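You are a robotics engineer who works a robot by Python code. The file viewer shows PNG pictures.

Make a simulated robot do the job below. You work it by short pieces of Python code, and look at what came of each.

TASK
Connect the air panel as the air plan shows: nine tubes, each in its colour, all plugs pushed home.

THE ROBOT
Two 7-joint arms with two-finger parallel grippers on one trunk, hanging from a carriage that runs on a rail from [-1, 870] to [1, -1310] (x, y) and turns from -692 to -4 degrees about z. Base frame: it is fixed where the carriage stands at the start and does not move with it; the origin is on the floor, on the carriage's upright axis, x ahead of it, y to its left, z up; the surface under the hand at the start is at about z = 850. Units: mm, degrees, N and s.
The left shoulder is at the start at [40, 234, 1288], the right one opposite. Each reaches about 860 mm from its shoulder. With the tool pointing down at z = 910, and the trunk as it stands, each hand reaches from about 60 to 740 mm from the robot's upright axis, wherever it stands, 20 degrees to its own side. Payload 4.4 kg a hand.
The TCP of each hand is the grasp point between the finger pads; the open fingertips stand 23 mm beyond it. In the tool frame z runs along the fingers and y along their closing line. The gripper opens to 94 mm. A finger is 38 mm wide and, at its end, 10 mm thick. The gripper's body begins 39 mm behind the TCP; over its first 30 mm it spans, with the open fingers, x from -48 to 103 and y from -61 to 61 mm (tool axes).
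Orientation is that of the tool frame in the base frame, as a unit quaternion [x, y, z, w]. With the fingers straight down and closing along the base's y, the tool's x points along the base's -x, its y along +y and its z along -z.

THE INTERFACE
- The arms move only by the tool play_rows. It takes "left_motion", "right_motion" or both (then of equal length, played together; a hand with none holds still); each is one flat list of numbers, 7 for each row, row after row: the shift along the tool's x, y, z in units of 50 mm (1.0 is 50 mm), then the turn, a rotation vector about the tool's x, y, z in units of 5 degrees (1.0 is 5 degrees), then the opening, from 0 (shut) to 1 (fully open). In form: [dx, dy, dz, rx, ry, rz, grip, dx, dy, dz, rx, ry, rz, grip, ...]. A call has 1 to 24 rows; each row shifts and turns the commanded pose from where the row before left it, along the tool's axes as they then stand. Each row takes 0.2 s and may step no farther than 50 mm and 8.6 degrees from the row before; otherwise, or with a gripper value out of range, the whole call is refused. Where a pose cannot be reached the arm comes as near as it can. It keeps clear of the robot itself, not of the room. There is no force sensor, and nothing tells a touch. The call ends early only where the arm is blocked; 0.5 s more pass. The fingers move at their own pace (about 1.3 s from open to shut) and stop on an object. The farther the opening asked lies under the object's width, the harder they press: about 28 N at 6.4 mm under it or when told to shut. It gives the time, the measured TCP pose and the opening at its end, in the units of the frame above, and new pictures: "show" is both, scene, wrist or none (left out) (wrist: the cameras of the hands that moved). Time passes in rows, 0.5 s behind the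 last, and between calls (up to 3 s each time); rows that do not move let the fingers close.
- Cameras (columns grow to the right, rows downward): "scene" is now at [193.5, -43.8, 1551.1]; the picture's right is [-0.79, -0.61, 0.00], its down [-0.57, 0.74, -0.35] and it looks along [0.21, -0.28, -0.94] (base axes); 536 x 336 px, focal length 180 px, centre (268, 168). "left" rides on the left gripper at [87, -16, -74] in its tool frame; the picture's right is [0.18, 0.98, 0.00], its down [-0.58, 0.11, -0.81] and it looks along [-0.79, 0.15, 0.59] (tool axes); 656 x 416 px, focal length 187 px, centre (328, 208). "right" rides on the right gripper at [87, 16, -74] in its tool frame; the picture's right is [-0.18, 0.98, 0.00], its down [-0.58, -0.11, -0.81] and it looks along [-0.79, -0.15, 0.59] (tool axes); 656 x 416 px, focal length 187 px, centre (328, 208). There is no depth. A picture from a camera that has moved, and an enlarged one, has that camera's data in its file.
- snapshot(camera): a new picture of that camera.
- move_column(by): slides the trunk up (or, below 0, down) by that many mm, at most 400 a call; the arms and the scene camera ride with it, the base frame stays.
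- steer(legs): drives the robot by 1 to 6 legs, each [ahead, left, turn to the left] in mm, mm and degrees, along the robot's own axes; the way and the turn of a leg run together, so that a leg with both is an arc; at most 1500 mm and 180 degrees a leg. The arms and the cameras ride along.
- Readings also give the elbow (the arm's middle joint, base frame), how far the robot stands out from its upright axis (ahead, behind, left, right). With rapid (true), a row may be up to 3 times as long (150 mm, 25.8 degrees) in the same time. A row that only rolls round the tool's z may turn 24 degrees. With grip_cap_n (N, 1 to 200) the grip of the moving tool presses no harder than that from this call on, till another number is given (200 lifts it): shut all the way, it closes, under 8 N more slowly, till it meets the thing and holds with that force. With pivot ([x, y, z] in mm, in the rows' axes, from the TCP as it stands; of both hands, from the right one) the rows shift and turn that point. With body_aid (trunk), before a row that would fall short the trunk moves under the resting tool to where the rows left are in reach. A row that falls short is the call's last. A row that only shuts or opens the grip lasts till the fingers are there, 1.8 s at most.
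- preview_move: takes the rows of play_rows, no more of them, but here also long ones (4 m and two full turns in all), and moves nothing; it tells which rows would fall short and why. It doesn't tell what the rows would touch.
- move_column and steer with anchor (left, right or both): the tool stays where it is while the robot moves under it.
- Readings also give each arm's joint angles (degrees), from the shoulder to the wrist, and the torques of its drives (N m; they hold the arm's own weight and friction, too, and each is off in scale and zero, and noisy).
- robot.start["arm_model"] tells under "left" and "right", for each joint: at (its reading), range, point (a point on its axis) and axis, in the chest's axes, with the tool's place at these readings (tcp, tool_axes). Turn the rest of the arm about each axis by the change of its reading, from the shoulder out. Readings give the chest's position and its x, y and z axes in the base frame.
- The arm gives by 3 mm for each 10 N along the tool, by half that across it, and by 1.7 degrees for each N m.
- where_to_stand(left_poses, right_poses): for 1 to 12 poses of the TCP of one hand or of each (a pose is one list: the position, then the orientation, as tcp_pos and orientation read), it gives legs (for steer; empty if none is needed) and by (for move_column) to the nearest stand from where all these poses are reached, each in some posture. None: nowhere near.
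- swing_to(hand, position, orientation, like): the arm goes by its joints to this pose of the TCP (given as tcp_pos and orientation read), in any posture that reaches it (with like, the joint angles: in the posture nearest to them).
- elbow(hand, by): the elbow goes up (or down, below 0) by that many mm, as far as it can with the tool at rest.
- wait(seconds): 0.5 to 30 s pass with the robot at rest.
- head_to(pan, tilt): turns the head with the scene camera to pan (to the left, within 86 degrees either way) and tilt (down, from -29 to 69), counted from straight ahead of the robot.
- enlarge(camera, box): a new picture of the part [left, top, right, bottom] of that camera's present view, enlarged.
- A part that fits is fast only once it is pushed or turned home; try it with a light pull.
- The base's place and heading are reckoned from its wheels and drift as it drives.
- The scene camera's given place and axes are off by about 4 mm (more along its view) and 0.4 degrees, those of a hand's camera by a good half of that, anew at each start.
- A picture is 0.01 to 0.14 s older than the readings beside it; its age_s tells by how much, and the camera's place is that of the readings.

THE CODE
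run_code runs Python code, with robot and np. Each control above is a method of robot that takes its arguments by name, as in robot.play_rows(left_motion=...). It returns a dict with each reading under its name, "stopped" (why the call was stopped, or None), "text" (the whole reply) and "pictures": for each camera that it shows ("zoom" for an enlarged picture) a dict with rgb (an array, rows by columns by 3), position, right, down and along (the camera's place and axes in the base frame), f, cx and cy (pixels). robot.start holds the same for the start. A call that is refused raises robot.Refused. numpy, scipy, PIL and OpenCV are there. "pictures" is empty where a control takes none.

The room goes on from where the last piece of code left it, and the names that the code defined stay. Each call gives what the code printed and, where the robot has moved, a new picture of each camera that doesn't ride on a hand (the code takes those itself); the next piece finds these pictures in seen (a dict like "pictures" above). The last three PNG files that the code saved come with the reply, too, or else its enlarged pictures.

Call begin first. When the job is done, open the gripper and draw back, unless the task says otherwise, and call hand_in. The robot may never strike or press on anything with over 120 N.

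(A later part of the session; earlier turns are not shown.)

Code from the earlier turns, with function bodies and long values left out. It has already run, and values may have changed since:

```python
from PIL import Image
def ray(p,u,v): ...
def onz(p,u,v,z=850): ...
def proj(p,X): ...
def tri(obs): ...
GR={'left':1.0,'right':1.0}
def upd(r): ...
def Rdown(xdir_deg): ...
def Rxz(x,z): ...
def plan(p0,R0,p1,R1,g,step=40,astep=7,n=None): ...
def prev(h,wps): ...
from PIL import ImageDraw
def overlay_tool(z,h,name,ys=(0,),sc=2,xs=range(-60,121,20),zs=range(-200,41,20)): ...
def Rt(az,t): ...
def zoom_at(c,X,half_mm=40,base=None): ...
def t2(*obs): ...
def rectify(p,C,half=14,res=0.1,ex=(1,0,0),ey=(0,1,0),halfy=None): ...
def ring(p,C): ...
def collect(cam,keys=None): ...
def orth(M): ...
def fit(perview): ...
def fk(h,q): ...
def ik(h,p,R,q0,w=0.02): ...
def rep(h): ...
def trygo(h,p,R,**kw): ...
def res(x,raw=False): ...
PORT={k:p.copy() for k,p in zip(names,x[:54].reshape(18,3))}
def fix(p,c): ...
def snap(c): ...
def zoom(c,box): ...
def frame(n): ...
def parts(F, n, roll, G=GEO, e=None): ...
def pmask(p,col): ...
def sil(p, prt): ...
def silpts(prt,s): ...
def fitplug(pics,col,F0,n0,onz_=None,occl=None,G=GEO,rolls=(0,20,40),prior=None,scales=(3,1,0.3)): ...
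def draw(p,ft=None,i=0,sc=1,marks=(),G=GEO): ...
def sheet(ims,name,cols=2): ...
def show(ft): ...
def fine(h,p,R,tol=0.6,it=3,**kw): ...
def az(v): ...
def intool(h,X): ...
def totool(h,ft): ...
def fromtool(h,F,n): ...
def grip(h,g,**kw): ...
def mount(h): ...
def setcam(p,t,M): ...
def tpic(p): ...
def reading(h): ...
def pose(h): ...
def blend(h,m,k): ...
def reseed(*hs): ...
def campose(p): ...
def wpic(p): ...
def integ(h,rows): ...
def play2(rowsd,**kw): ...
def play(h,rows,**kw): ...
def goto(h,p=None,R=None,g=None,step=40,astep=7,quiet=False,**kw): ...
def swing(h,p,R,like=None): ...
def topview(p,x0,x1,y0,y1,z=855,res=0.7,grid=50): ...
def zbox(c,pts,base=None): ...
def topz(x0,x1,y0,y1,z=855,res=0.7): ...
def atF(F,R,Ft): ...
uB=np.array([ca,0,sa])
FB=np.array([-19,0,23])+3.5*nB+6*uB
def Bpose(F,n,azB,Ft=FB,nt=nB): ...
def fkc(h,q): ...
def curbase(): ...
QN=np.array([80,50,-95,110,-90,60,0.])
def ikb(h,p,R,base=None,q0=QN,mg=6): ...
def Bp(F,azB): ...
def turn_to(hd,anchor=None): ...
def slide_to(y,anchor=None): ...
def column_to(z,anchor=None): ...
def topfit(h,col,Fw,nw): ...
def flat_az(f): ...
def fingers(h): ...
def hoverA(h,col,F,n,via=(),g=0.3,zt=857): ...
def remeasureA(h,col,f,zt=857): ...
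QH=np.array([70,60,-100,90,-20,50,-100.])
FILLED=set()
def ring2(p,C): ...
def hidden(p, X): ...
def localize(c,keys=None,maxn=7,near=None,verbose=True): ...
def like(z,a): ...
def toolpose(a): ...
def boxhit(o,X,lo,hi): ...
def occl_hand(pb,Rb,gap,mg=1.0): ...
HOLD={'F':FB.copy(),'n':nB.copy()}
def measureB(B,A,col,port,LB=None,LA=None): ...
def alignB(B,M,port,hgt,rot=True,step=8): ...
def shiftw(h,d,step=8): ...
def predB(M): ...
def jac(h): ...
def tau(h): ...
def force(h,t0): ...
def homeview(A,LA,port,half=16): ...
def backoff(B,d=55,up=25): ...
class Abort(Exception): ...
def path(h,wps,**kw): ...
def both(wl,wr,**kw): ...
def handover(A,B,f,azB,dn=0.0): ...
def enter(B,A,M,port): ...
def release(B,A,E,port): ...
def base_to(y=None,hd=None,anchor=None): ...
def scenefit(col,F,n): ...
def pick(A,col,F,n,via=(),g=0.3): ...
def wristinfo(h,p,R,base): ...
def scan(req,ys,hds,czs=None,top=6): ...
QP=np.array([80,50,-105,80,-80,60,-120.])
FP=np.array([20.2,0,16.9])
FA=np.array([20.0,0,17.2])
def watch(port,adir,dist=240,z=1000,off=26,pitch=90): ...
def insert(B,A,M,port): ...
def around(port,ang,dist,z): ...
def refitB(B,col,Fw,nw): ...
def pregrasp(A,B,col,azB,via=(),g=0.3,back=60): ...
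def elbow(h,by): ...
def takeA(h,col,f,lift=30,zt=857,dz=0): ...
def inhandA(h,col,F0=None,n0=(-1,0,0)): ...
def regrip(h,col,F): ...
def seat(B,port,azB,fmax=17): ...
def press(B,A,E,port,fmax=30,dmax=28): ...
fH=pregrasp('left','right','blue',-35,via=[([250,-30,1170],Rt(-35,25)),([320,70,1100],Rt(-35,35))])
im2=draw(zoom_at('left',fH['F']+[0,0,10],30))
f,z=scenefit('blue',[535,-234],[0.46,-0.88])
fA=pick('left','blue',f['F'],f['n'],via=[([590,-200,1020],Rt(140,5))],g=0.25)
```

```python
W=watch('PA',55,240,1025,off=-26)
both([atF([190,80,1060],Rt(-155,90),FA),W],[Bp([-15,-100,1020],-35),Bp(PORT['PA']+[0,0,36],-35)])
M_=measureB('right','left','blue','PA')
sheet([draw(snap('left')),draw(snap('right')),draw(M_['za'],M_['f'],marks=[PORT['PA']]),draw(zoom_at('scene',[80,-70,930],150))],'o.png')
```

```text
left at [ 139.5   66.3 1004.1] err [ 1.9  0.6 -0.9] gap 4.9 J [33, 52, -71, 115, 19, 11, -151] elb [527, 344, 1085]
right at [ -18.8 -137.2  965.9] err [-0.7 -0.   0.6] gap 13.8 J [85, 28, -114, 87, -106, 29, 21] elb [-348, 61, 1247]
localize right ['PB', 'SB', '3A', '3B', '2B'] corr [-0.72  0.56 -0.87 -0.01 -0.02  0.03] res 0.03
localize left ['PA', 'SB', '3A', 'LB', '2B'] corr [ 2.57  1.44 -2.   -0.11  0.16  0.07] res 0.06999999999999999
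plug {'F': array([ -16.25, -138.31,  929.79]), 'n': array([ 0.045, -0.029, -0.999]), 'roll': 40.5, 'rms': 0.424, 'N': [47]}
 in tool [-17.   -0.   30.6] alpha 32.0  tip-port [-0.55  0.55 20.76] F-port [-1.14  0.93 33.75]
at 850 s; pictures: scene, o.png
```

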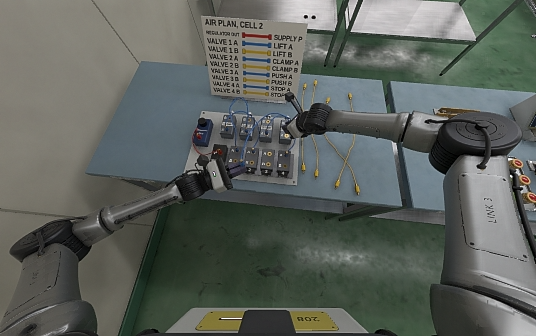

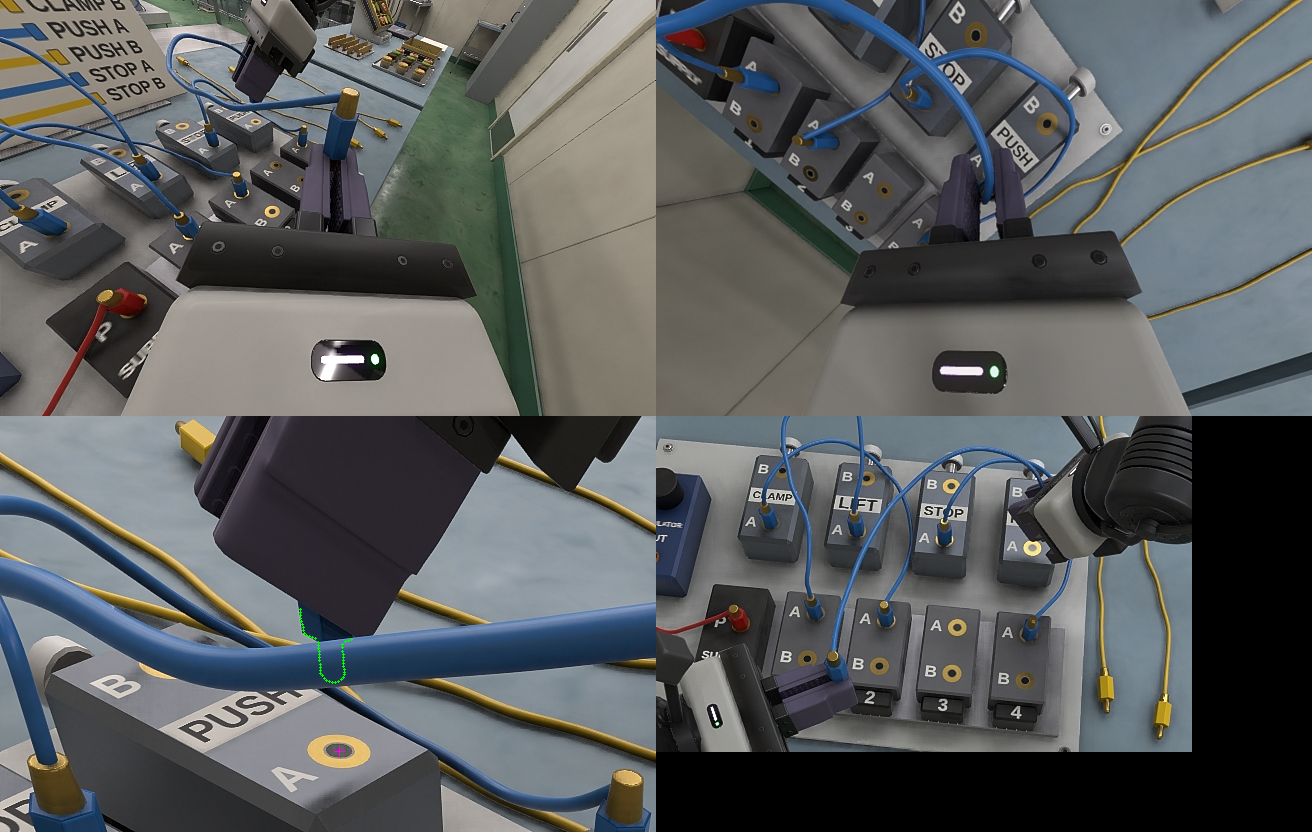

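```python
path('left',[watch('PA',55,235,1055,off=-26)],step=15)
M_=measureB('right','left','blue','PA',LB=M_['LB'])
sheet([draw(snap('left')),draw(M_['za'],M_['f'],marks=[PORT['PA']])],'o.png')
```

```text
left at [ 133.2   62.7 1033.9] err [-1.5  1.1 -1.1] ang 0.14 gap 4.9 J [37, 52, -70, 119, 19, 7, -147] elb [533, 337, 1087]
localize left ['PA', 'PB', 'SB', '3A', 'LB'] corr [ 2.28  1.98 -1.31 -0.09  0.13  0.03] res 0.06
plug {'F': array([ -17.04, -137.76,  929.29]), 'n': array([ 0.015, -0.009, -1.   ]), 'roll': 1.4, 'rms': 0.282, 'N': [40]}
 in tool [-18.1   0.   30.5] alpha 34.1  tip-port [-1.74  1.37 20.24] F-port [-1.93  1.48 33.24]
at 851 s; pictures: scene, o.png
```

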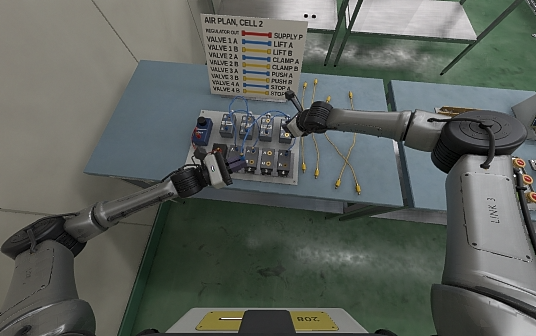

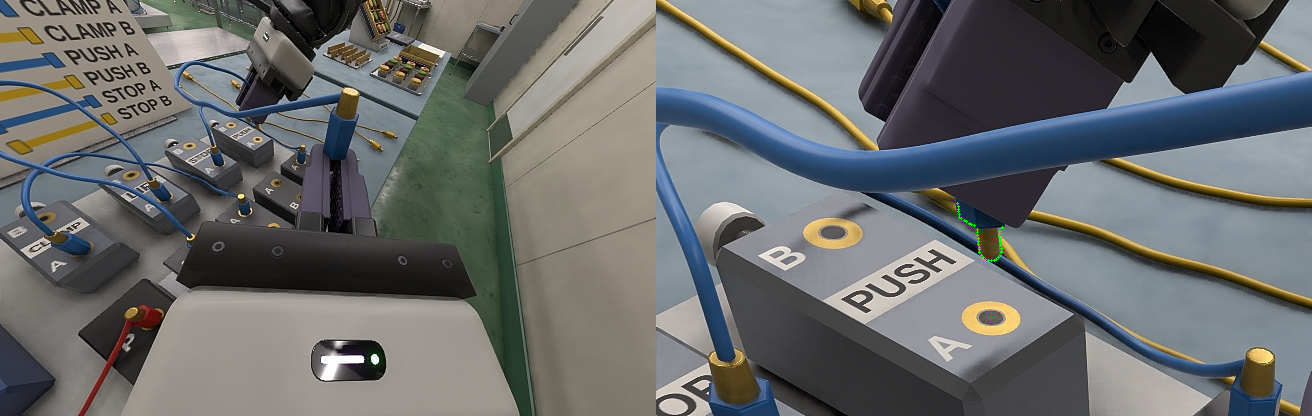

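```python
alignB('right',M_,'PA',10)
M_=measureB('right','left','blue','PA',LA=M_['LA'])
draw(M_['za'],M_['f'],sc=2,marks=[PORT['PA']]).crop((300,150,1000,700)).save('o.png')
```

```text
localize right ['PB', 'SB', '3A', '3B', '2B'] corr [-0.2   0.92 -0.62  0.01  0.02  0.02] res 0.010000000000000002
plug {'F': array([ -14.71, -138.9 ,  919.85]), 'n': array([ 0.007, -0.006, -1.   ]), 'roll': 2.4, 'rms': 0.213, 'N': [36]}
 in tool [-17.9   0.   30.3] alpha 33.6  tip-port [ 0.49  0.27 10.81] F-port [ 0.4   0.35 23.8 ]
at 852 s; pictures: scene, o.png
```

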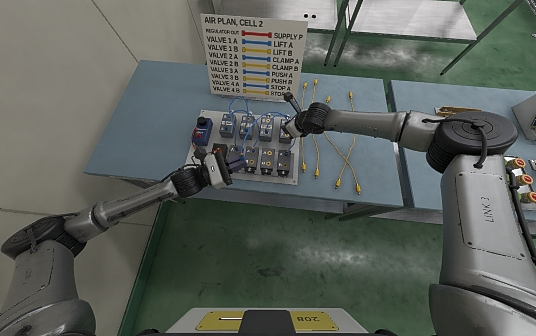

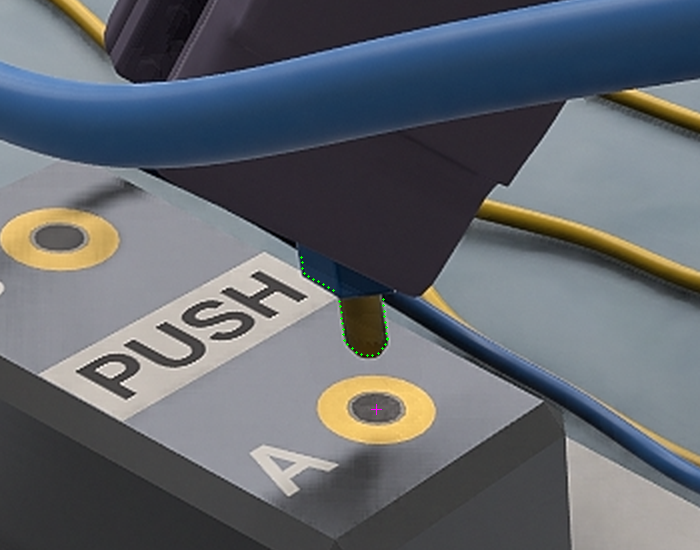

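```python
def backoff(B,d=50,up=40):
    p,R=pose(B); u=R.apply(uB); u[2]=0; u/=np.linalg.norm(u)
    return path(B,[(p-u*20+[0,0,8],R),(p-u*d+[0,0,up],R)],step=15)
insert('right','left',M_,'PA')
```

```text
localize right ['PB', 'SB', '3A', '3B', '2B'] corr [ 0.05 -0.08 -0.96 -0.09  0.05  0.02] res 0.020000000000000004
tip-port [-0.35 -0.47  3.58] n [-0.003  0.002 -1.   ]
after 8 mm: dz -5.0 F [0.1 2.7 5.2]
press [(5, -7.6, 9.4), (8, -9.9, 10.5), (11, -13.6, 11.0), (13, -13.8, 14.9), (15, -13.8, 21.0)]
pull [(0.0, 1.0), (0.0, -3.0), (0.0, -5.5)]
last press 0.0 [-0.8  7.4 17.2]
relaxed [1.7 1.6 5.1]
right gap 25.7 None
right at [ -58.3 -111.1  971.2] err [-1.1  0.1 -1.6] ang 0.51 gap 25.7 J [86, 35, -114, 96, -110, 32, 23] elb [-392, 76, 1248]
at 865 s; pictures: scene, o.png
```

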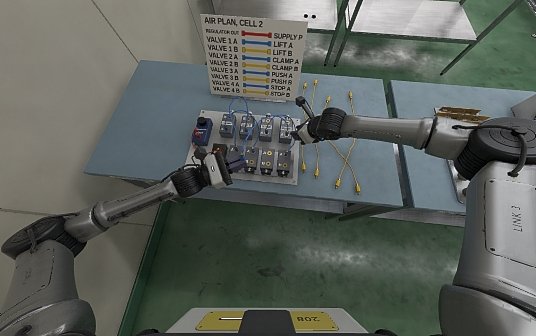

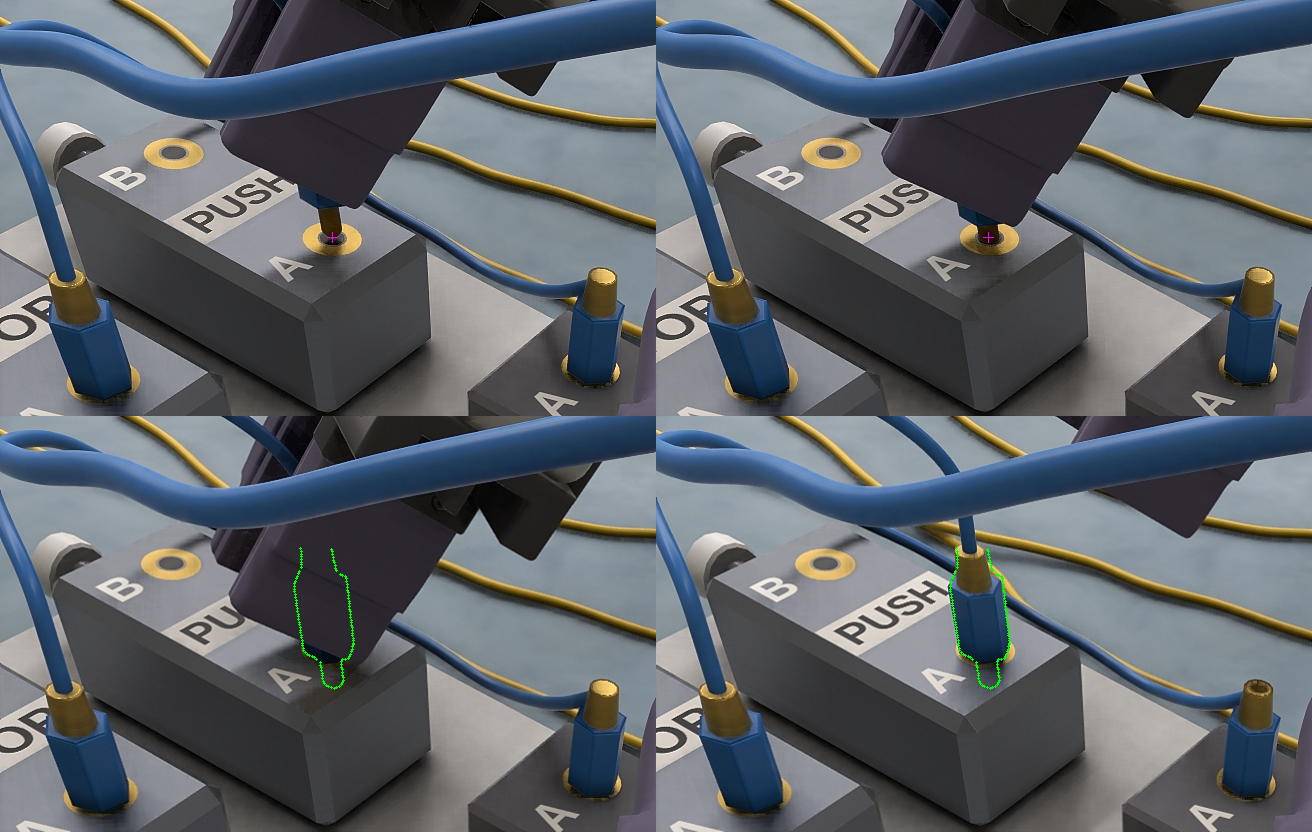

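```python
path('right',[([-110,-90,1030],Rt(-35,35)),([-190,-60,1100],Rt(-35,20))])
path('left',[atF(around('PA',68,245,1040),Rt(-162,90),FA)],step=20)
elbow('left',40)
base_to(570,-89,'both')
F2=around('PA',96,250,1000)
path('left',[atF(F2,Rt(-174,90),FA)],step=20)
fH=pregrasp('left','right','blue',-58,via=[([-130,90,1090],Rt(-50,30))])
```

```text
right at [-189.5  -59.9 1097.3] err [ 0.5  0.1 -2.7] ang 0.3 gap 25.7 J [106, 55, -116, 112, -88, 54, 6] elb [-493, 153, 1333]
left at [  93.    94.8 1018.9] err [-0.   1.6 -1.1] ang 0.1 gap 4.9 J [45, 50, -83, 118, 15, 12, -145] elb [520, 303, 1099]
left [93.5, 94.4, 1018.8] [0.111, -0.698, 0.112, 0.699] J [54.7, 50.2, -94.8, 118.8, 41.9, 16.1, -168.7] elb [523.9, 277.8, 1126.4] gap 4.9 stop None
slide [ 568.   -84.  1279.3] None [91.9, 93.2, 1020.1] [-189.6, -60.0, 1096.8]
turn [ 567.9  -89.  1279.3] None [92.2, 92.9, 1019.4] [-189.0, -60.7, 1097.6]
left at [-22.4 111.8 979.8] err [ 1.7  0.6 -0.2] ang 0.46 gap 4.9 J [59, 32, -99, 97, 27, 23, -150] elb [414, 250, 1108]
inhand A {'F': array([19.45,  0.37, 17.42]), 'n': array([-1.   , -0.006,  0.012]), 'roll': 40.3, 'rms': 0.2, 'N': [98]}
right at [ -73.5  165.6 1037. ] err [-0.1  1.1  2.2] ang 0.06 gap 27.8 J [90, 36, -114, 136, -144, 66, 83] elb [-426, 202, 1270]
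refit {'F': array([-40.  , 109.37, 999.7 ]), 'n': array([ 0.004, -0.006, -1.   ]), 'roll': 38.8, 'rms': 0.129, 'N': [70]} shift [ 0.2 -0.8  0. ]
at 877 s; pictures: scene, o.png
```

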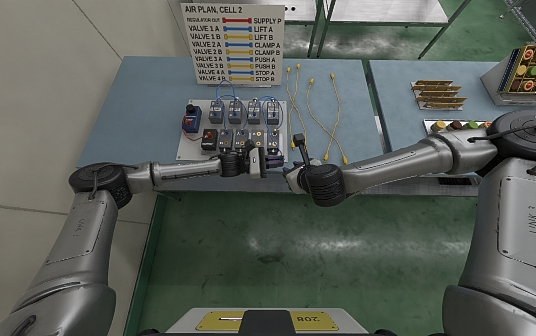

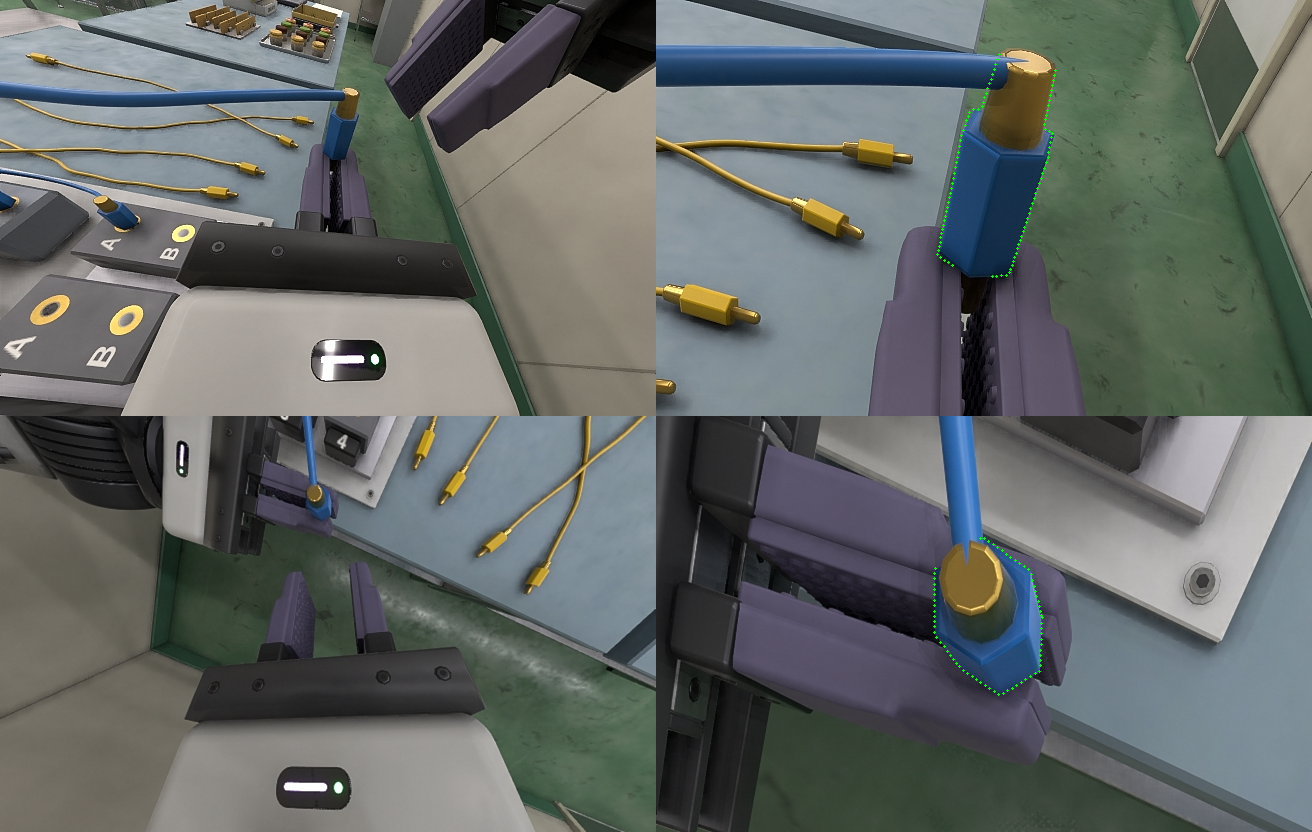

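```python
im=handover('left','right',fH,-58,dn=0.8)
path('left',[atF([170,120,1000],Rt(-160,90),FA)],step=25)
path('right',[Bp([15,20,990],-55),Bp(PORT['3A']+[0,0,36],-45)],step=15)
path('left',[watch('3A',42,160,985,-10)],step=25); grip('left',0.7)
M_=measureB('right','left','blue','3A')
sheet([draw(snap('left')),draw(snap('right')),draw(M_['za'],M_['f'],marks=[PORT['3A']]),draw(zoom_at('scene',[80,-110,930],150))],'o.png')
```

```text
right at [ -41.5  111.6 1029.9] err [ 0.5 -1.  -2.2] ang 0.32 gap 27.8 J [89, 32, -111, 125, -139, 61, 78] elb [-403, 189, 1264]
right gap 13.8 None
left gap 28.0 None
left at [ 26.9 117.9 976.8] err [0.  1.  0.8] ang 0.39 gap 28.0 J [61, 38, -101, 99, 26, 28, -149] elb [449, 266, 1120]
left at [186.6 124.  980.4] err [ 0.4 -1.9  0.4] ang 0.33 gap 28.0 J [55, 59, -97, 105, 30, 33, -153] elb [548, 361, 1152]
right at [ 47.8 -44.7 964.3] err [ 2.2 -0.1 -1. ] ang 0.4 gap 13.8 J [84, 12, -113, 79, -115, 35, 40] elb [-279, 152, 1238]
left at [181.1  70.4 964.4] err [-0.6  1.4 -0.6] ang 0.15 gap 28.0 J [42, 54, -80, 99, 34, 24, -159] elb [523, 365, 1108]
left gap 66.0 None
localize right ['2B', '1B', 'PB'] corr [ 0.05  0.66 -0.02 -0.   -0.04  0.11] res 0.0
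localize left ['3A', '3B', '2B', '4B', 'PB'] corr [ 2.43  1.38 -1.82 -0.25  0.13 -0.01] res 0.05
plug {'F': array([ 49.49, -45.99, 932.39]), 'n': array([-0.014,  0.015, -1.   ]), 'roll': 9.1, 'rms': 0.218, 'N': [42]}
 in tool [-15.9   0.   28.3] alpha 36.0  tip-port [ 1.13  1.34 23.36] F-port [ 1.31  1.14 36.36]
at 890 s; pictures: scene, o.png
```

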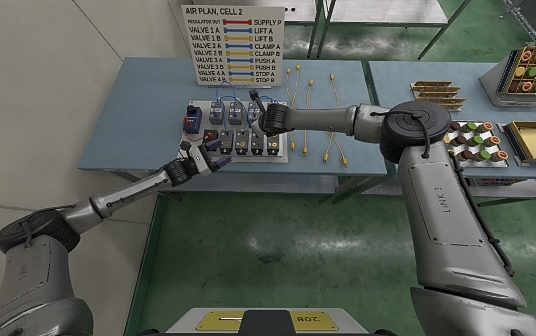

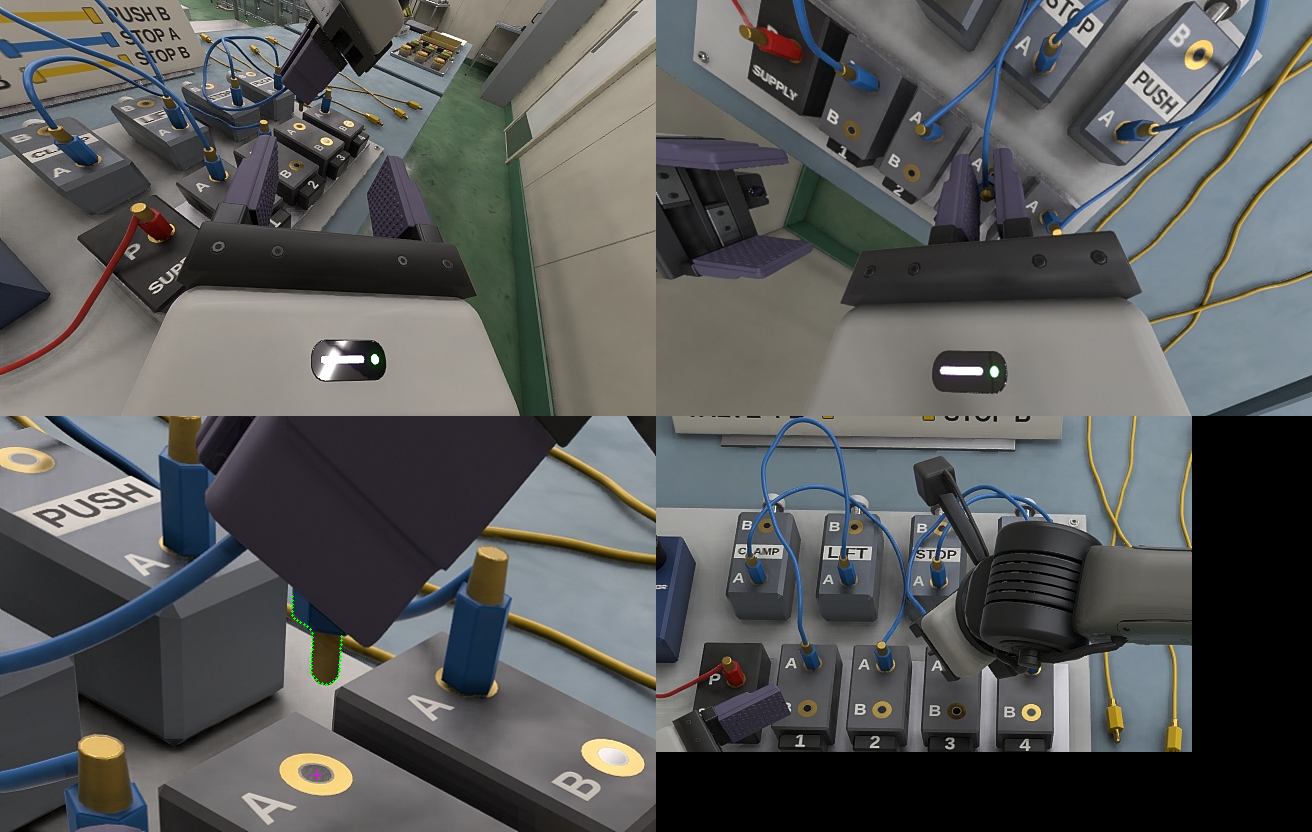

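```python
insert('right','left',M_,'3A')
imA=draw(snap('left'))
path('right',[([-50,40,1060],Rt(-40,30)),([-240,60,1120],Rt(-60,10))])
path('left',[([260,140,1020],Rt(-150,85)),([420,130,1100],Rt(-140,40))])
sheet([draw(zoom_at('scene',[120,-140,950],150),sc=2)],'o2.png')
```

```text
localize right ['2B', '1B', 'PB'] corr [-0.51  0.64 -0.43 -0.02 -0.03 -0.05] res 0.010000000000000002
tip-port [-0.74  0.19  3.93] n [ 0.     0.002 -1.   ]
after 8 mm: dz -6.6 F [-1.   1.7  4.1]
press [(5, -9.1, 8.7), (8, -9.4, 11.2), (11, -15.1, 8.4), (13, -15.1, 13.4), (15, -15.1, 18.5), (17, -15.1, 22.1)]
pull [(0.0, 2.8), (0.0, -1.1), (0.0, -2.8), (0.0, -9.2)]
last press 0.0 [-3.7  6.2 17.9]
relaxed [ 1.3 -1.   3.2]
right gap 25.5 None
right at [  9.4 -10.5 964.4] err [ 0.2 -0.9 -4.5] ang 0.6 gap 25.8 J [84, 20, -112, 91, -126, 36, 49] elb [-333, 167, 1233]
right at [-241.   61. 1118.] err [-1.  1. -2.] ang 0.55 gap 25.8 J [112, 51, -120, 112, -86, 64, 29] elb [-504, 276, 1365]
left at [ 420.8  129.9 1102. ] err [ 0.8 -0.1  2. ] ang 0.22 gap 66.0 J [94, 88, -104, 114, -72, 45, -34] elb [608, 501, 1277]
at 909 s; pictures: scene, o.png, o2.png
```

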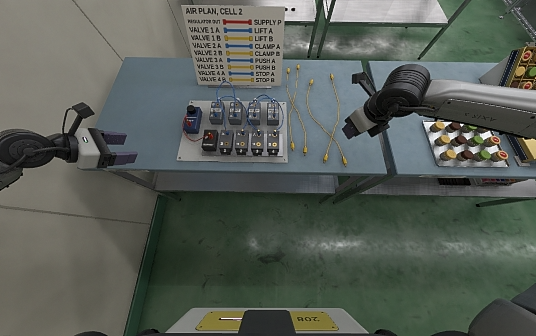

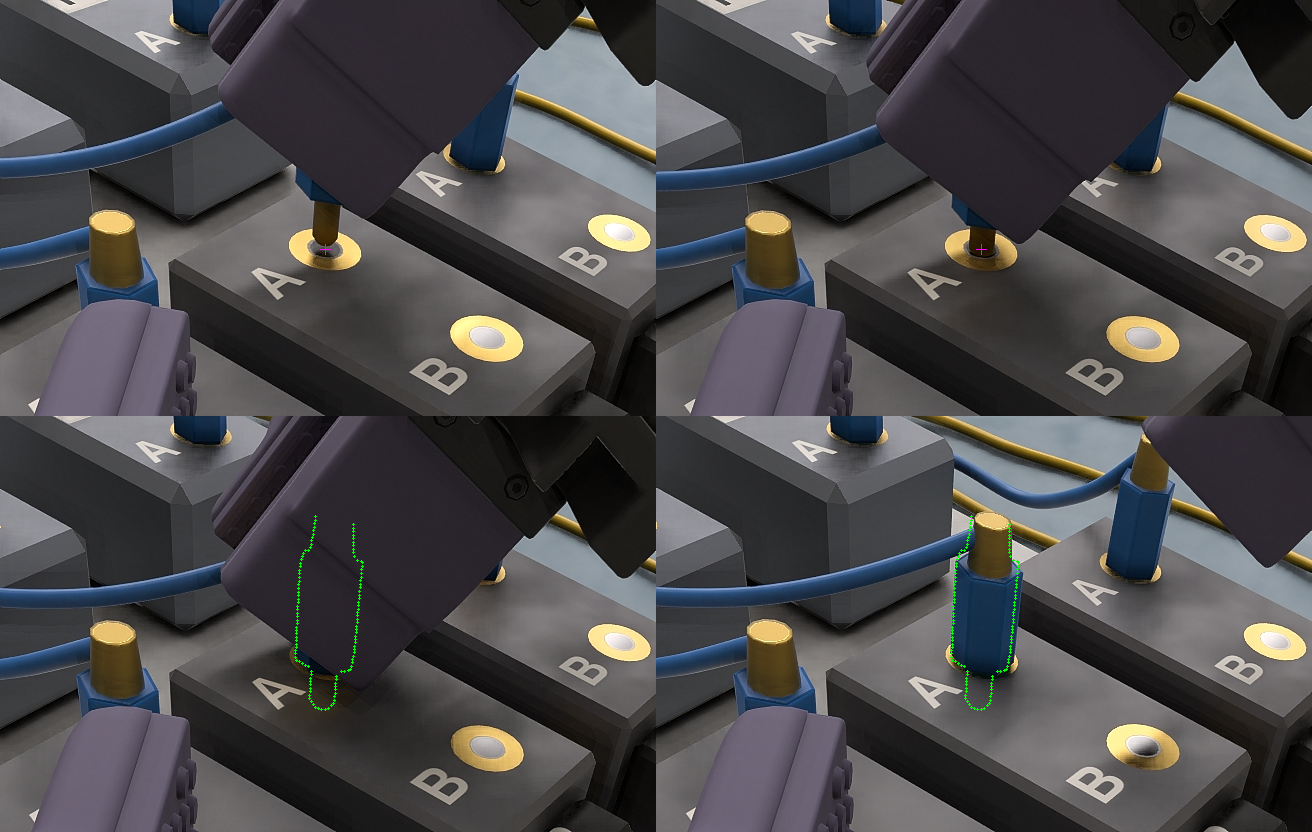

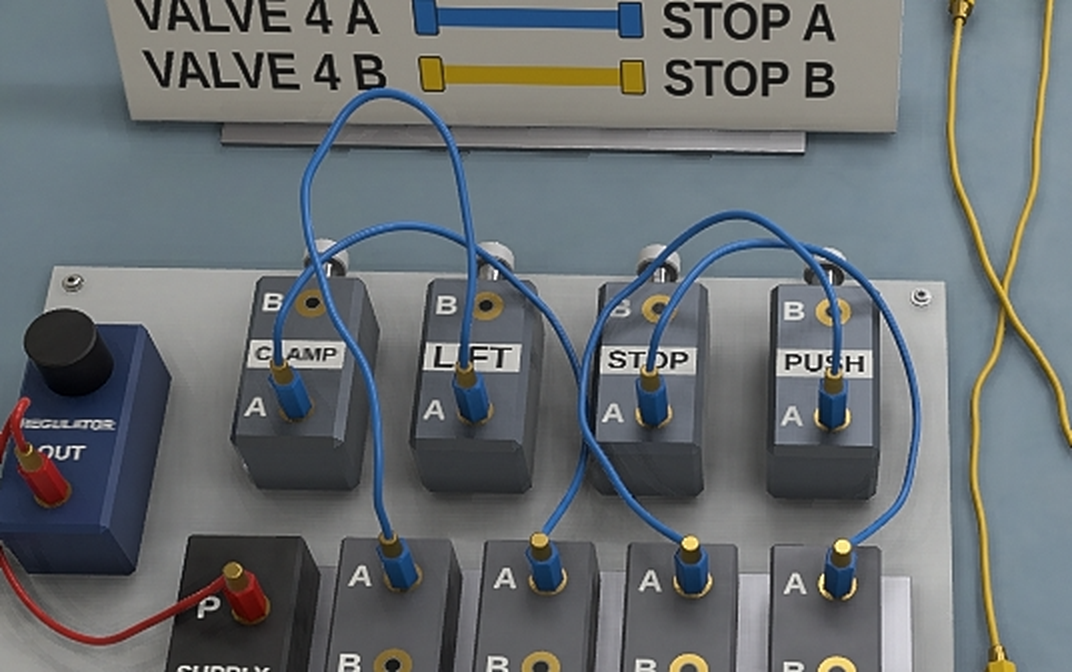

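```python
base_to(330,-90)
rep('left');rep('right')
path('right',[([-260,-200,1100],Rt(-20,40)),atF([-190,-200,990],Rt(0,95),FA)])
grip('right',1.0)
a=wpic(snap('right')); z=wpic(zoom_at('right',[100,-170,960],130,a))
S2=zoom_at('scene',[110,-140,950],130)
def yzgrid(p,x,sc=2):
    im=draw(p,sc=sc); d=ImageDraw.Draw(im)
    for k in ('PB','SB','LB','CB'):
        u0=proj(p,PORT[k])*sc;u1=proj(p,PORT[k]+[0,0,100])*sc; d.line([*u0,*u1],fill=(255,0,255))
        um=proj(p,PORT[k]+[0,0,50])*sc; d.ellipse([um[0]-3,um[1]-3,um[0]+3,um[1]+3],fill=(255,0,255))
    return im
yzgrid(z,0).save('o.png'); yzgrid(S2,0).save('o2.png'); ZR=z
```

```text
slide [ 328.7  -89.  1283.4] None [420.0, -109.3, 1101.0] [-240.1, -179.0, 1117.5]
turn [ 329.   -89.9 1283.4] None [413.6, -116.5, 1102.0] [-247.5, -174.8, 1117.0]
left [413.6, -116.5, 1102.0] [-0.315, 0.885, -0.114, -0.322] J [94.6, 88.7, -104.6, 114.8, -72.2, 45.8, -35.0] elb [605.9, 249.8, 1275.5] gap 66.0 stop None
right [-247.5, -174.8, 1117.0] [0.858, -0.506, 0.076, 0.04] J [112.5, 51.0, -120.4, 112.8, -86.3, 64.4, 29.7] elb [-509.5, 46.3, 1366.8] gap 25.8 stop None
right at [-205.4 -199.5  969. ] err [-0.   0.5  0.4] ang 0.43 gap 25.8 J [46, 44, -72, 71, -9, 67, -117] elb [-477, 78, 1090]
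right gap 93.9 None
at 917 s; pictures: scene, o.png, o2.png
```

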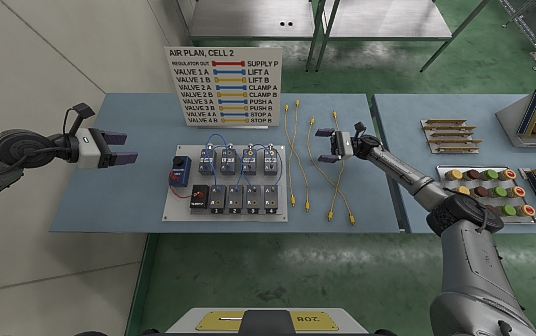

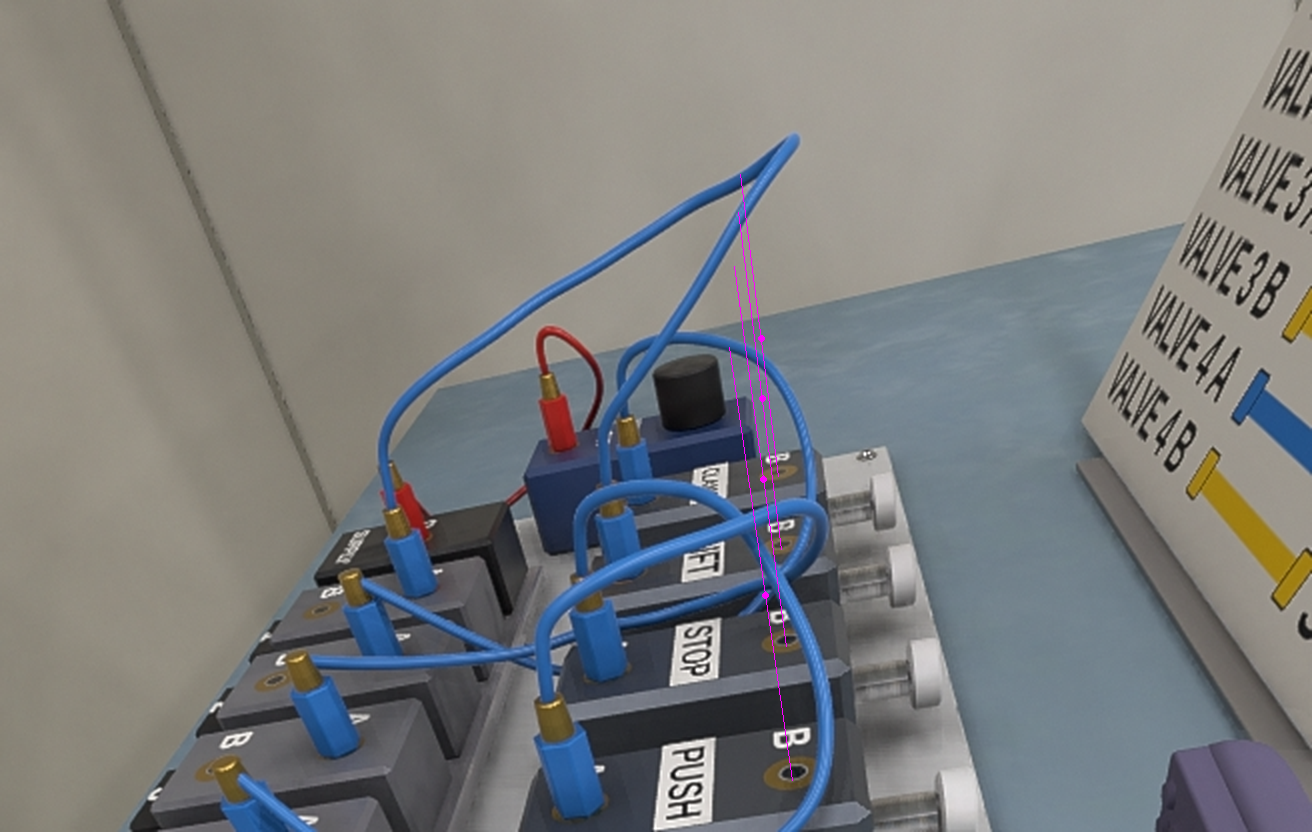

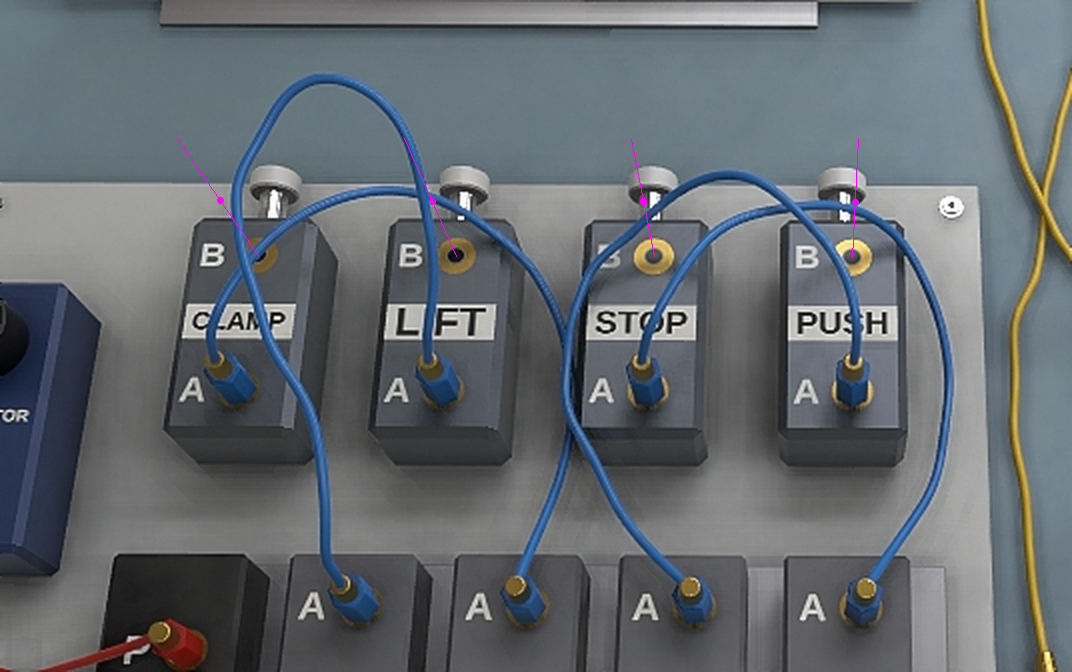

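```python
path('right',[([-300,-150,1060],Rt(0,50)),([-450,-50,1100],Rt(0,10))])
sheet([draw(zoom_at('scene',[-105,-250,853],30)),draw(zoom_at('scene',[-272,-65,853],30))],'o.png')
topz(-400,-40,-540,110).save('o2.png')
```

```text
right at [-450.2  -51.  1102. ] err [-0.2 -1.   2. ] ang 0.29 gap 93.9 J [85, 88, -89, 117, -83, 82, -62] elb [-605, 249, 1280]
at 920 s; pictures: scene, o.png, o2.png
```

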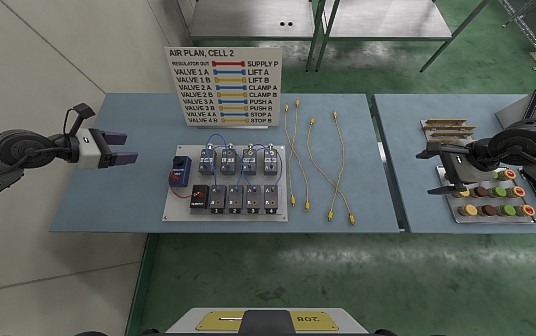

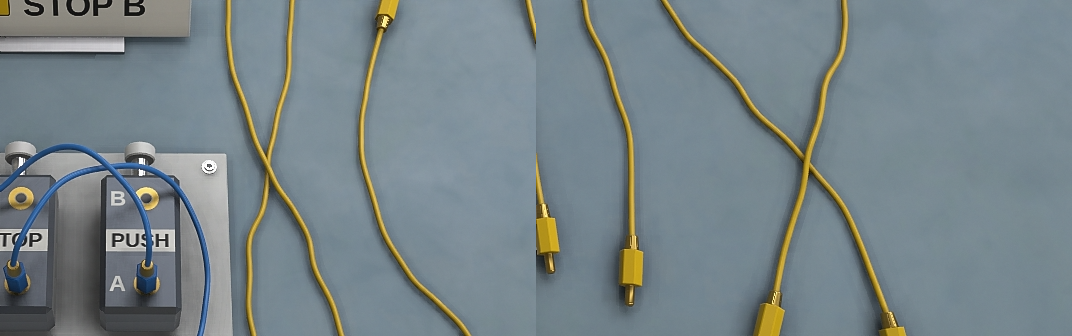

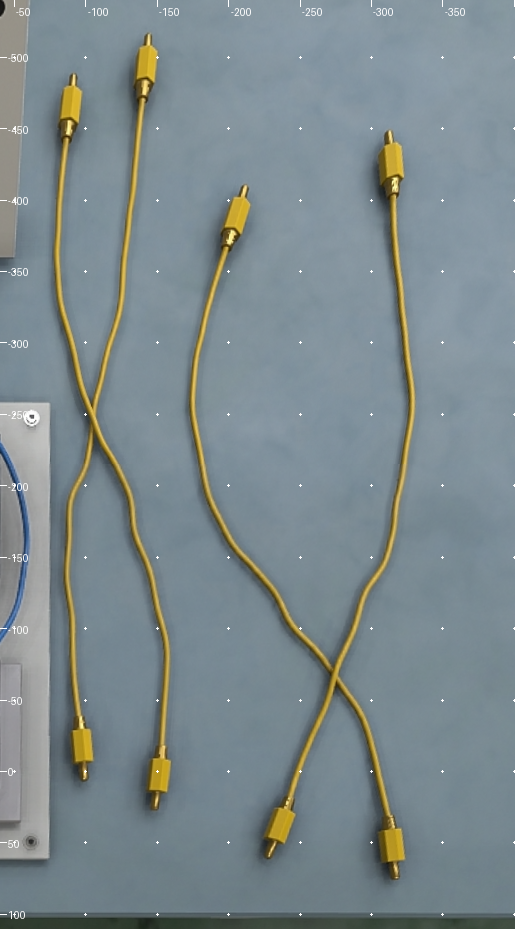

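```python
f,z=scenefit('yellow',[-313,-436],[0.03,-1])
Ra=Rdown(az(-f['n'])); pa=f['F']-Ra.apply(FP)
o=scan([('right',pa,Ra,QP)],[-20,30,80,130],[-80,-90,-100,-110])
H1=np.array([-190,-240,985.])
QL=np.array([80,50,-105,110,-90,60,-60.])
pB,RB=Bp(H1,135)
o=scan([('right',*atF(H1,Rt(15,90),FA),QH),('left',pB,RB,QL),('left',pB-RB.apply(uB)*60,RB,QL)],[150,200,250,300],[-95,-105,-115])
o=scan([('right',*atF([-235,45,857],Rt(-110,0),FP),QN),('left',pB,RB,QL)],[200,250,300,350],[-85,-95,-105,-115])
```

```text
scene {'F': array([-311.69, -433.18,  857.  ]), 'n': array([ 0.066, -0.998, -0.005]), 'roll': 27.3, 'rms': 0.242, 'N': [110]}
46 [ -20.  -80. 1285.] [  68.   70. -108.  113. -115.   59. -122.]
45 [ -20.  -90. 1285.] [  70.   57. -107.  106. -112.   62. -127.]
43 [  30.  -80. 1285.] [  70.   65. -107.  104. -109.   59. -129.]
40 [ -20. -100. 1285.] [  74.   43. -109.   98. -108.   63. -132.]
39 [  30.  -90. 1285.] [  72.   52. -107.   96. -106.   62. -133.]
37 [  80.  -80. 1285.] [  72.   60. -107.   94. -103.   59. -135.]
33 [ 150. -105. 1285.] [  63.   37. -101.   81.   -9.   72. -121.] [  84.   16. -104.   97.  -71.   50.  -50.] [  84.   22. -104.   96.  -67.   53.  -59.]
28 [ 150. -115. 1285.] [  64.   24. -101.   71.  -11.   78. -118.] [  83.   29. -104.  106.  -77.   47.  -42.] [  84.   35. -104.  105.  -72.   49.  -52.]
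27 [ 150.  -95. 1285.] [  61.   50. -101.   90.   -6.   67. -126.] [  83.    4. -103.   88.  -66.   53.  -58.] [  84.    9. -103.   86.  -63.   56.  -66.]
27 [ 200. -105. 1285.] [  64.   30. -100.   69.   -7.   78. -120.] [  84.   16. -103.   88.  -64.   53.  -60.] [  84.   21. -103.   86.  -61.   57.  -68.]
26 [ 200.  -95. 1285.] [  63.   45. -101.   79.   -4.   72. -124.] [  84.    3. -103.   78.  -60.   58.  -67.] [  84.    7. -103.   75.  -57.   61.  -75.]
22 [ 250.  -95. 1285.] [  64.   38. -100.   66.   -3.   79. -123.] [  83.   -0. -103.   65.  -55.   63.  -77.] [  84.    3. -103.   60.  -53.   67.  -84.]
32 [ 300. -115. 1285.] [  56.   36. -100.  123. -130.   82.   88.] [  85.   26. -104.   78.  -57.   58.  -73.]
24 [ 350. -115. 1285.] [  60.   31.  -99.  115. -125.   80.   85.] [  84.   23. -104.   64.  -52.   64.  -82.]
22 [ 300. -105. 1285.] [  54.   45. -101.  129. -133.   80.   96.] [  84.   11. -103.   65.  -53.   63.  -79.]
20 [ 250. -115. 1285.] [  52.   40. -101.  131. -136.   84.   91.] [  84.   28. -104.   89.  -62.   53.  -63.]
16 [ 350. -105. 1285.] [  58.   41. -100.  122. -128.   78.   92.] [  83.    5. -104.   47.  -49.   71.  -89.]
14 [ 300.  -95. 1285.] [  50.   54. -101.  135. -138.   78.  103.] [  83.   -5. -104.   48.  -51.   70.  -87.]
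at 920 s; pictures: 2017_zoom.png
```

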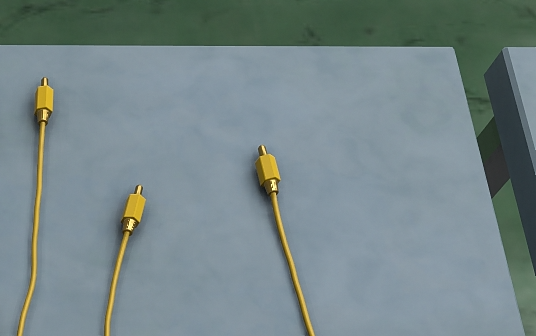

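```python
path('left',[([380,-40,1220],Rt(180,15))])
path('right',[([-380,-120,1100],Rt(40,0))])
base_to(130,None)
fA=pick('right','yellow',f['F'],f['n'],via=[([-320,-420,1040],Rt(80,0))],g=0.25)
```

```text
left at [ 379.4  -39.3 1217.9] err [-0.6  0.7 -2.1] ang 0.39 gap 66.0 J [105, 84, -90, 123, -69, 91, -48] elb [602, 224, 1306]
right at [-380.3 -120.7 1099.9] err [-0.3 -0.7 -0.1] ang 0.36 gap 93.9 J [87, 71, -90, 114, -92, 87, -86] elb [-577, 138, 1281]
slide [ 124.1  -89.9 1287.7] None [379.2, -245.1, 1219.5] [-379.2, -326.6, 1100.6]
right at [-311.  -448.3  892.3] err [-0.6  5.  -3.6] ang 0.44 gap 23.0 J [71, 43, -96, 77, -99, 68, -146] elb [-467, -188, 1180]
hover {'F': array([-310.54, -436.5 ,  856.96]), 'n': array([ 0.066, -0.998, -0.002]), 'roll': -19.8, 'rms': 0.191, 'N': [118]} shift [ 1.1 -3.3 -0. ]
right at [-309.2 -456.9  884.5] err [-0.  -0.2  1.6] ang 0.3 gap 23.0 J [70, 41, -96, 74, -99, 67, -147] elb [-460, -195, 1177]
remeasure {'F': array([-310.55, -435.18,  856.93]), 'n': array([ 0.064, -0.998, -0.003]), 'roll': 39.6, 'rms': 0.207, 'N': [120]} shift [-0.   1.3 -0. ]
right at [-310.8 -455.2  874.8] err [-1.5  0.1  0.9] ang 0.26 gap 23.0 J [69, 41, -96, 74, -100, 66, -148] elb [-459, -199, 1167]
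z error 0.3
right gap 5.0 None
right at [-309.3 -447.6  904.1] err [ 0.5 -0.2  0.2] ang 0.36 gap 4.8 J [72, 44, -95, 79, -99, 69, -146] elb [-472, -188, 1183]
inhand A {'F': array([19.19,  0.34, 17.63]), 'n': array([-0.999, -0.005, -0.037]), 'roll': 39.4, 'rms': 0.179, 'N': [96]}
at 931 s; pictures: scene, o.png
```

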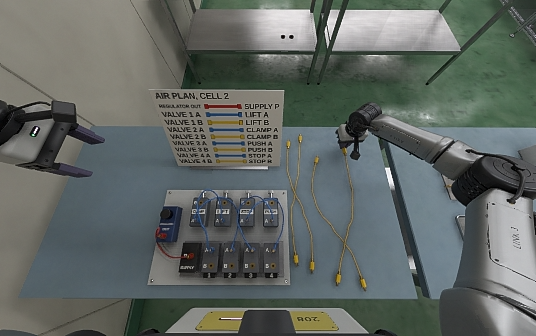

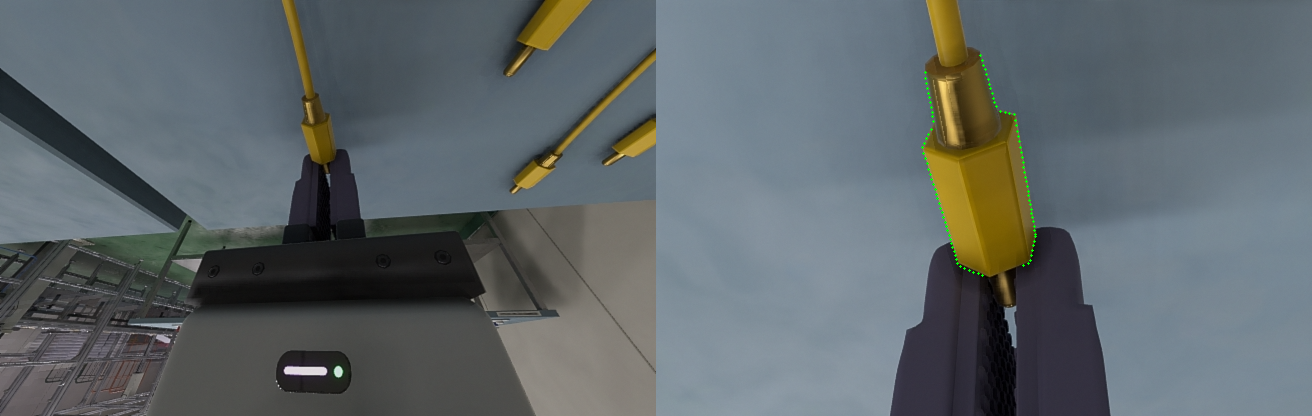

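```python
H1=np.array([-220,-280,975.])
path('right',[atF([-300,-400,950],Rt(70,25),FA),atF([-260,-330,975],Rt(40,60),FA),atF(H1,Rt(12,90),FA)],step=20,astep=5)
base_to(165,-103,'right')
sheet([draw(snap('right')),draw(zoom_at('scene',[-240,-140,900],170))],'o.png'); rep('left')
```

```text
right at [-237.8 -284.1  955.2] err [-1.  -0.5  0.2] ang 0.26 gap 4.8 J [41, 57, -76, 89, -15, 69, -119] elb [-535, -69, 1116]
slide [ 164.1  -89.9 1279.6] None [380.5, -205.6, 1219.2] [-236.6, -284.1, 955.5]
turn [ 164.3 -103.  1279.3] None [286.9, -281.6, 1217.7] [-237.4, -284.0, 955.2]
left [286.9, -281.6, 1217.7] [0.112, 0.985, 0.013, -0.128] J [104.6, 83.8, -88.4, 123.2, -68.6, 92.7, -47.9] elb [562.6, -80.5, 1298.9] gap 66.0 stop None
at 941 s; pictures: scene, o.png
```

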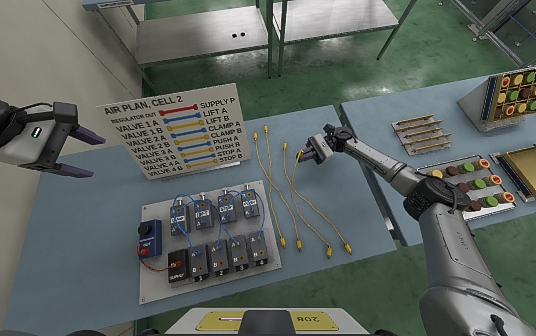

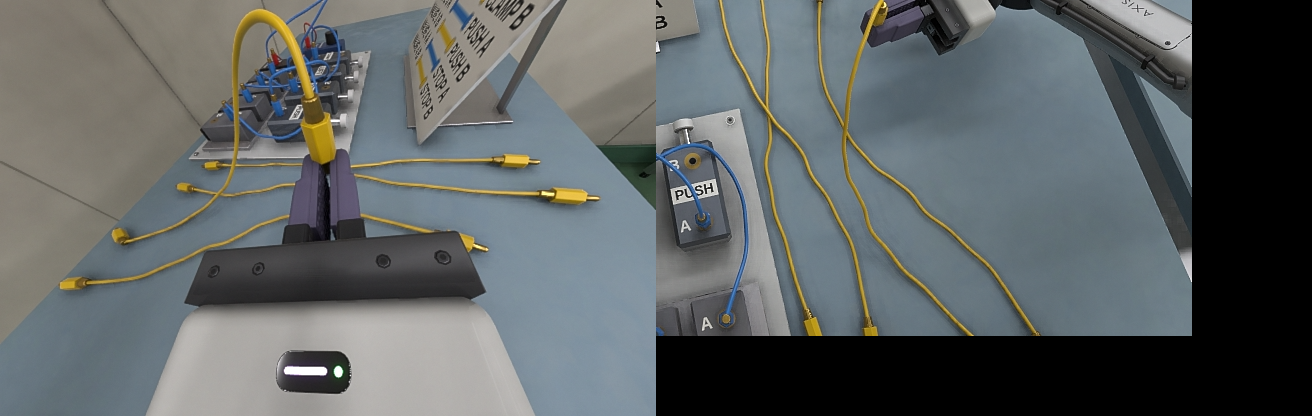

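```python
import inspect
rep('left');rep('right');print(curbase(),GR,FILLED)
print(FA,FB,FP,HOLD)
```

```text
left [286.9, -281.6, 1217.7] [0.112, 0.985, 0.013, -0.128] J [104.6, 83.8, -88.4, 123.2, -68.6, 92.7, -47.9] elb [562.6, -80.5, 1298.9] gap 66.0 stop None
right [-237.4, -284.0, 955.2] [0.702, 0.073, 0.704, -0.073] J [52.4, 35.5, -79.3, 69.2, -20.9, 80.1, -111.9] elb [-480.0, -31.4, 1084.5] gap 4.8 stop None
(164.3, np.float64(-102.98001476462268), 1279.3) {'left': 0.7, 'right': 0.0} {'CA', '1A', '2A', 'P', 'PA', 'OUT', 'LA', '3A', '4A', 'SA'}
[20.   0.  17.2] [-16.093   0.     29.308] [20.2  0.  16.9] {'F': array([-15.852,   0.   ,  28.342]), 'n': array([-0.588,  0.   ,  0.809])}
at 941 s; pictures: none, as the robot has not moved
```

```python
im=topz(-400,420,-560,160,res=0.9); im.save('t.png')
sheet([draw(snap('right')),draw(snap('left'))],'o.png')
s=snap('scene'); Image.fromarray(s['rgb']).resize((1072,672)).save('s.png')
print(QN,QH,QP,QL)
```

```text
[ 80.  50. -95. 110. -90.  60.   0.] [  70.   60. -100.   90.  -20.   50. -100.] [  80.   50. -105.   80.  -80.   60. -120.] [  80.   50. -105.  110.  -90.   60.  -60.]
at 941 s; pictures: t.png, o.png, s.png
```

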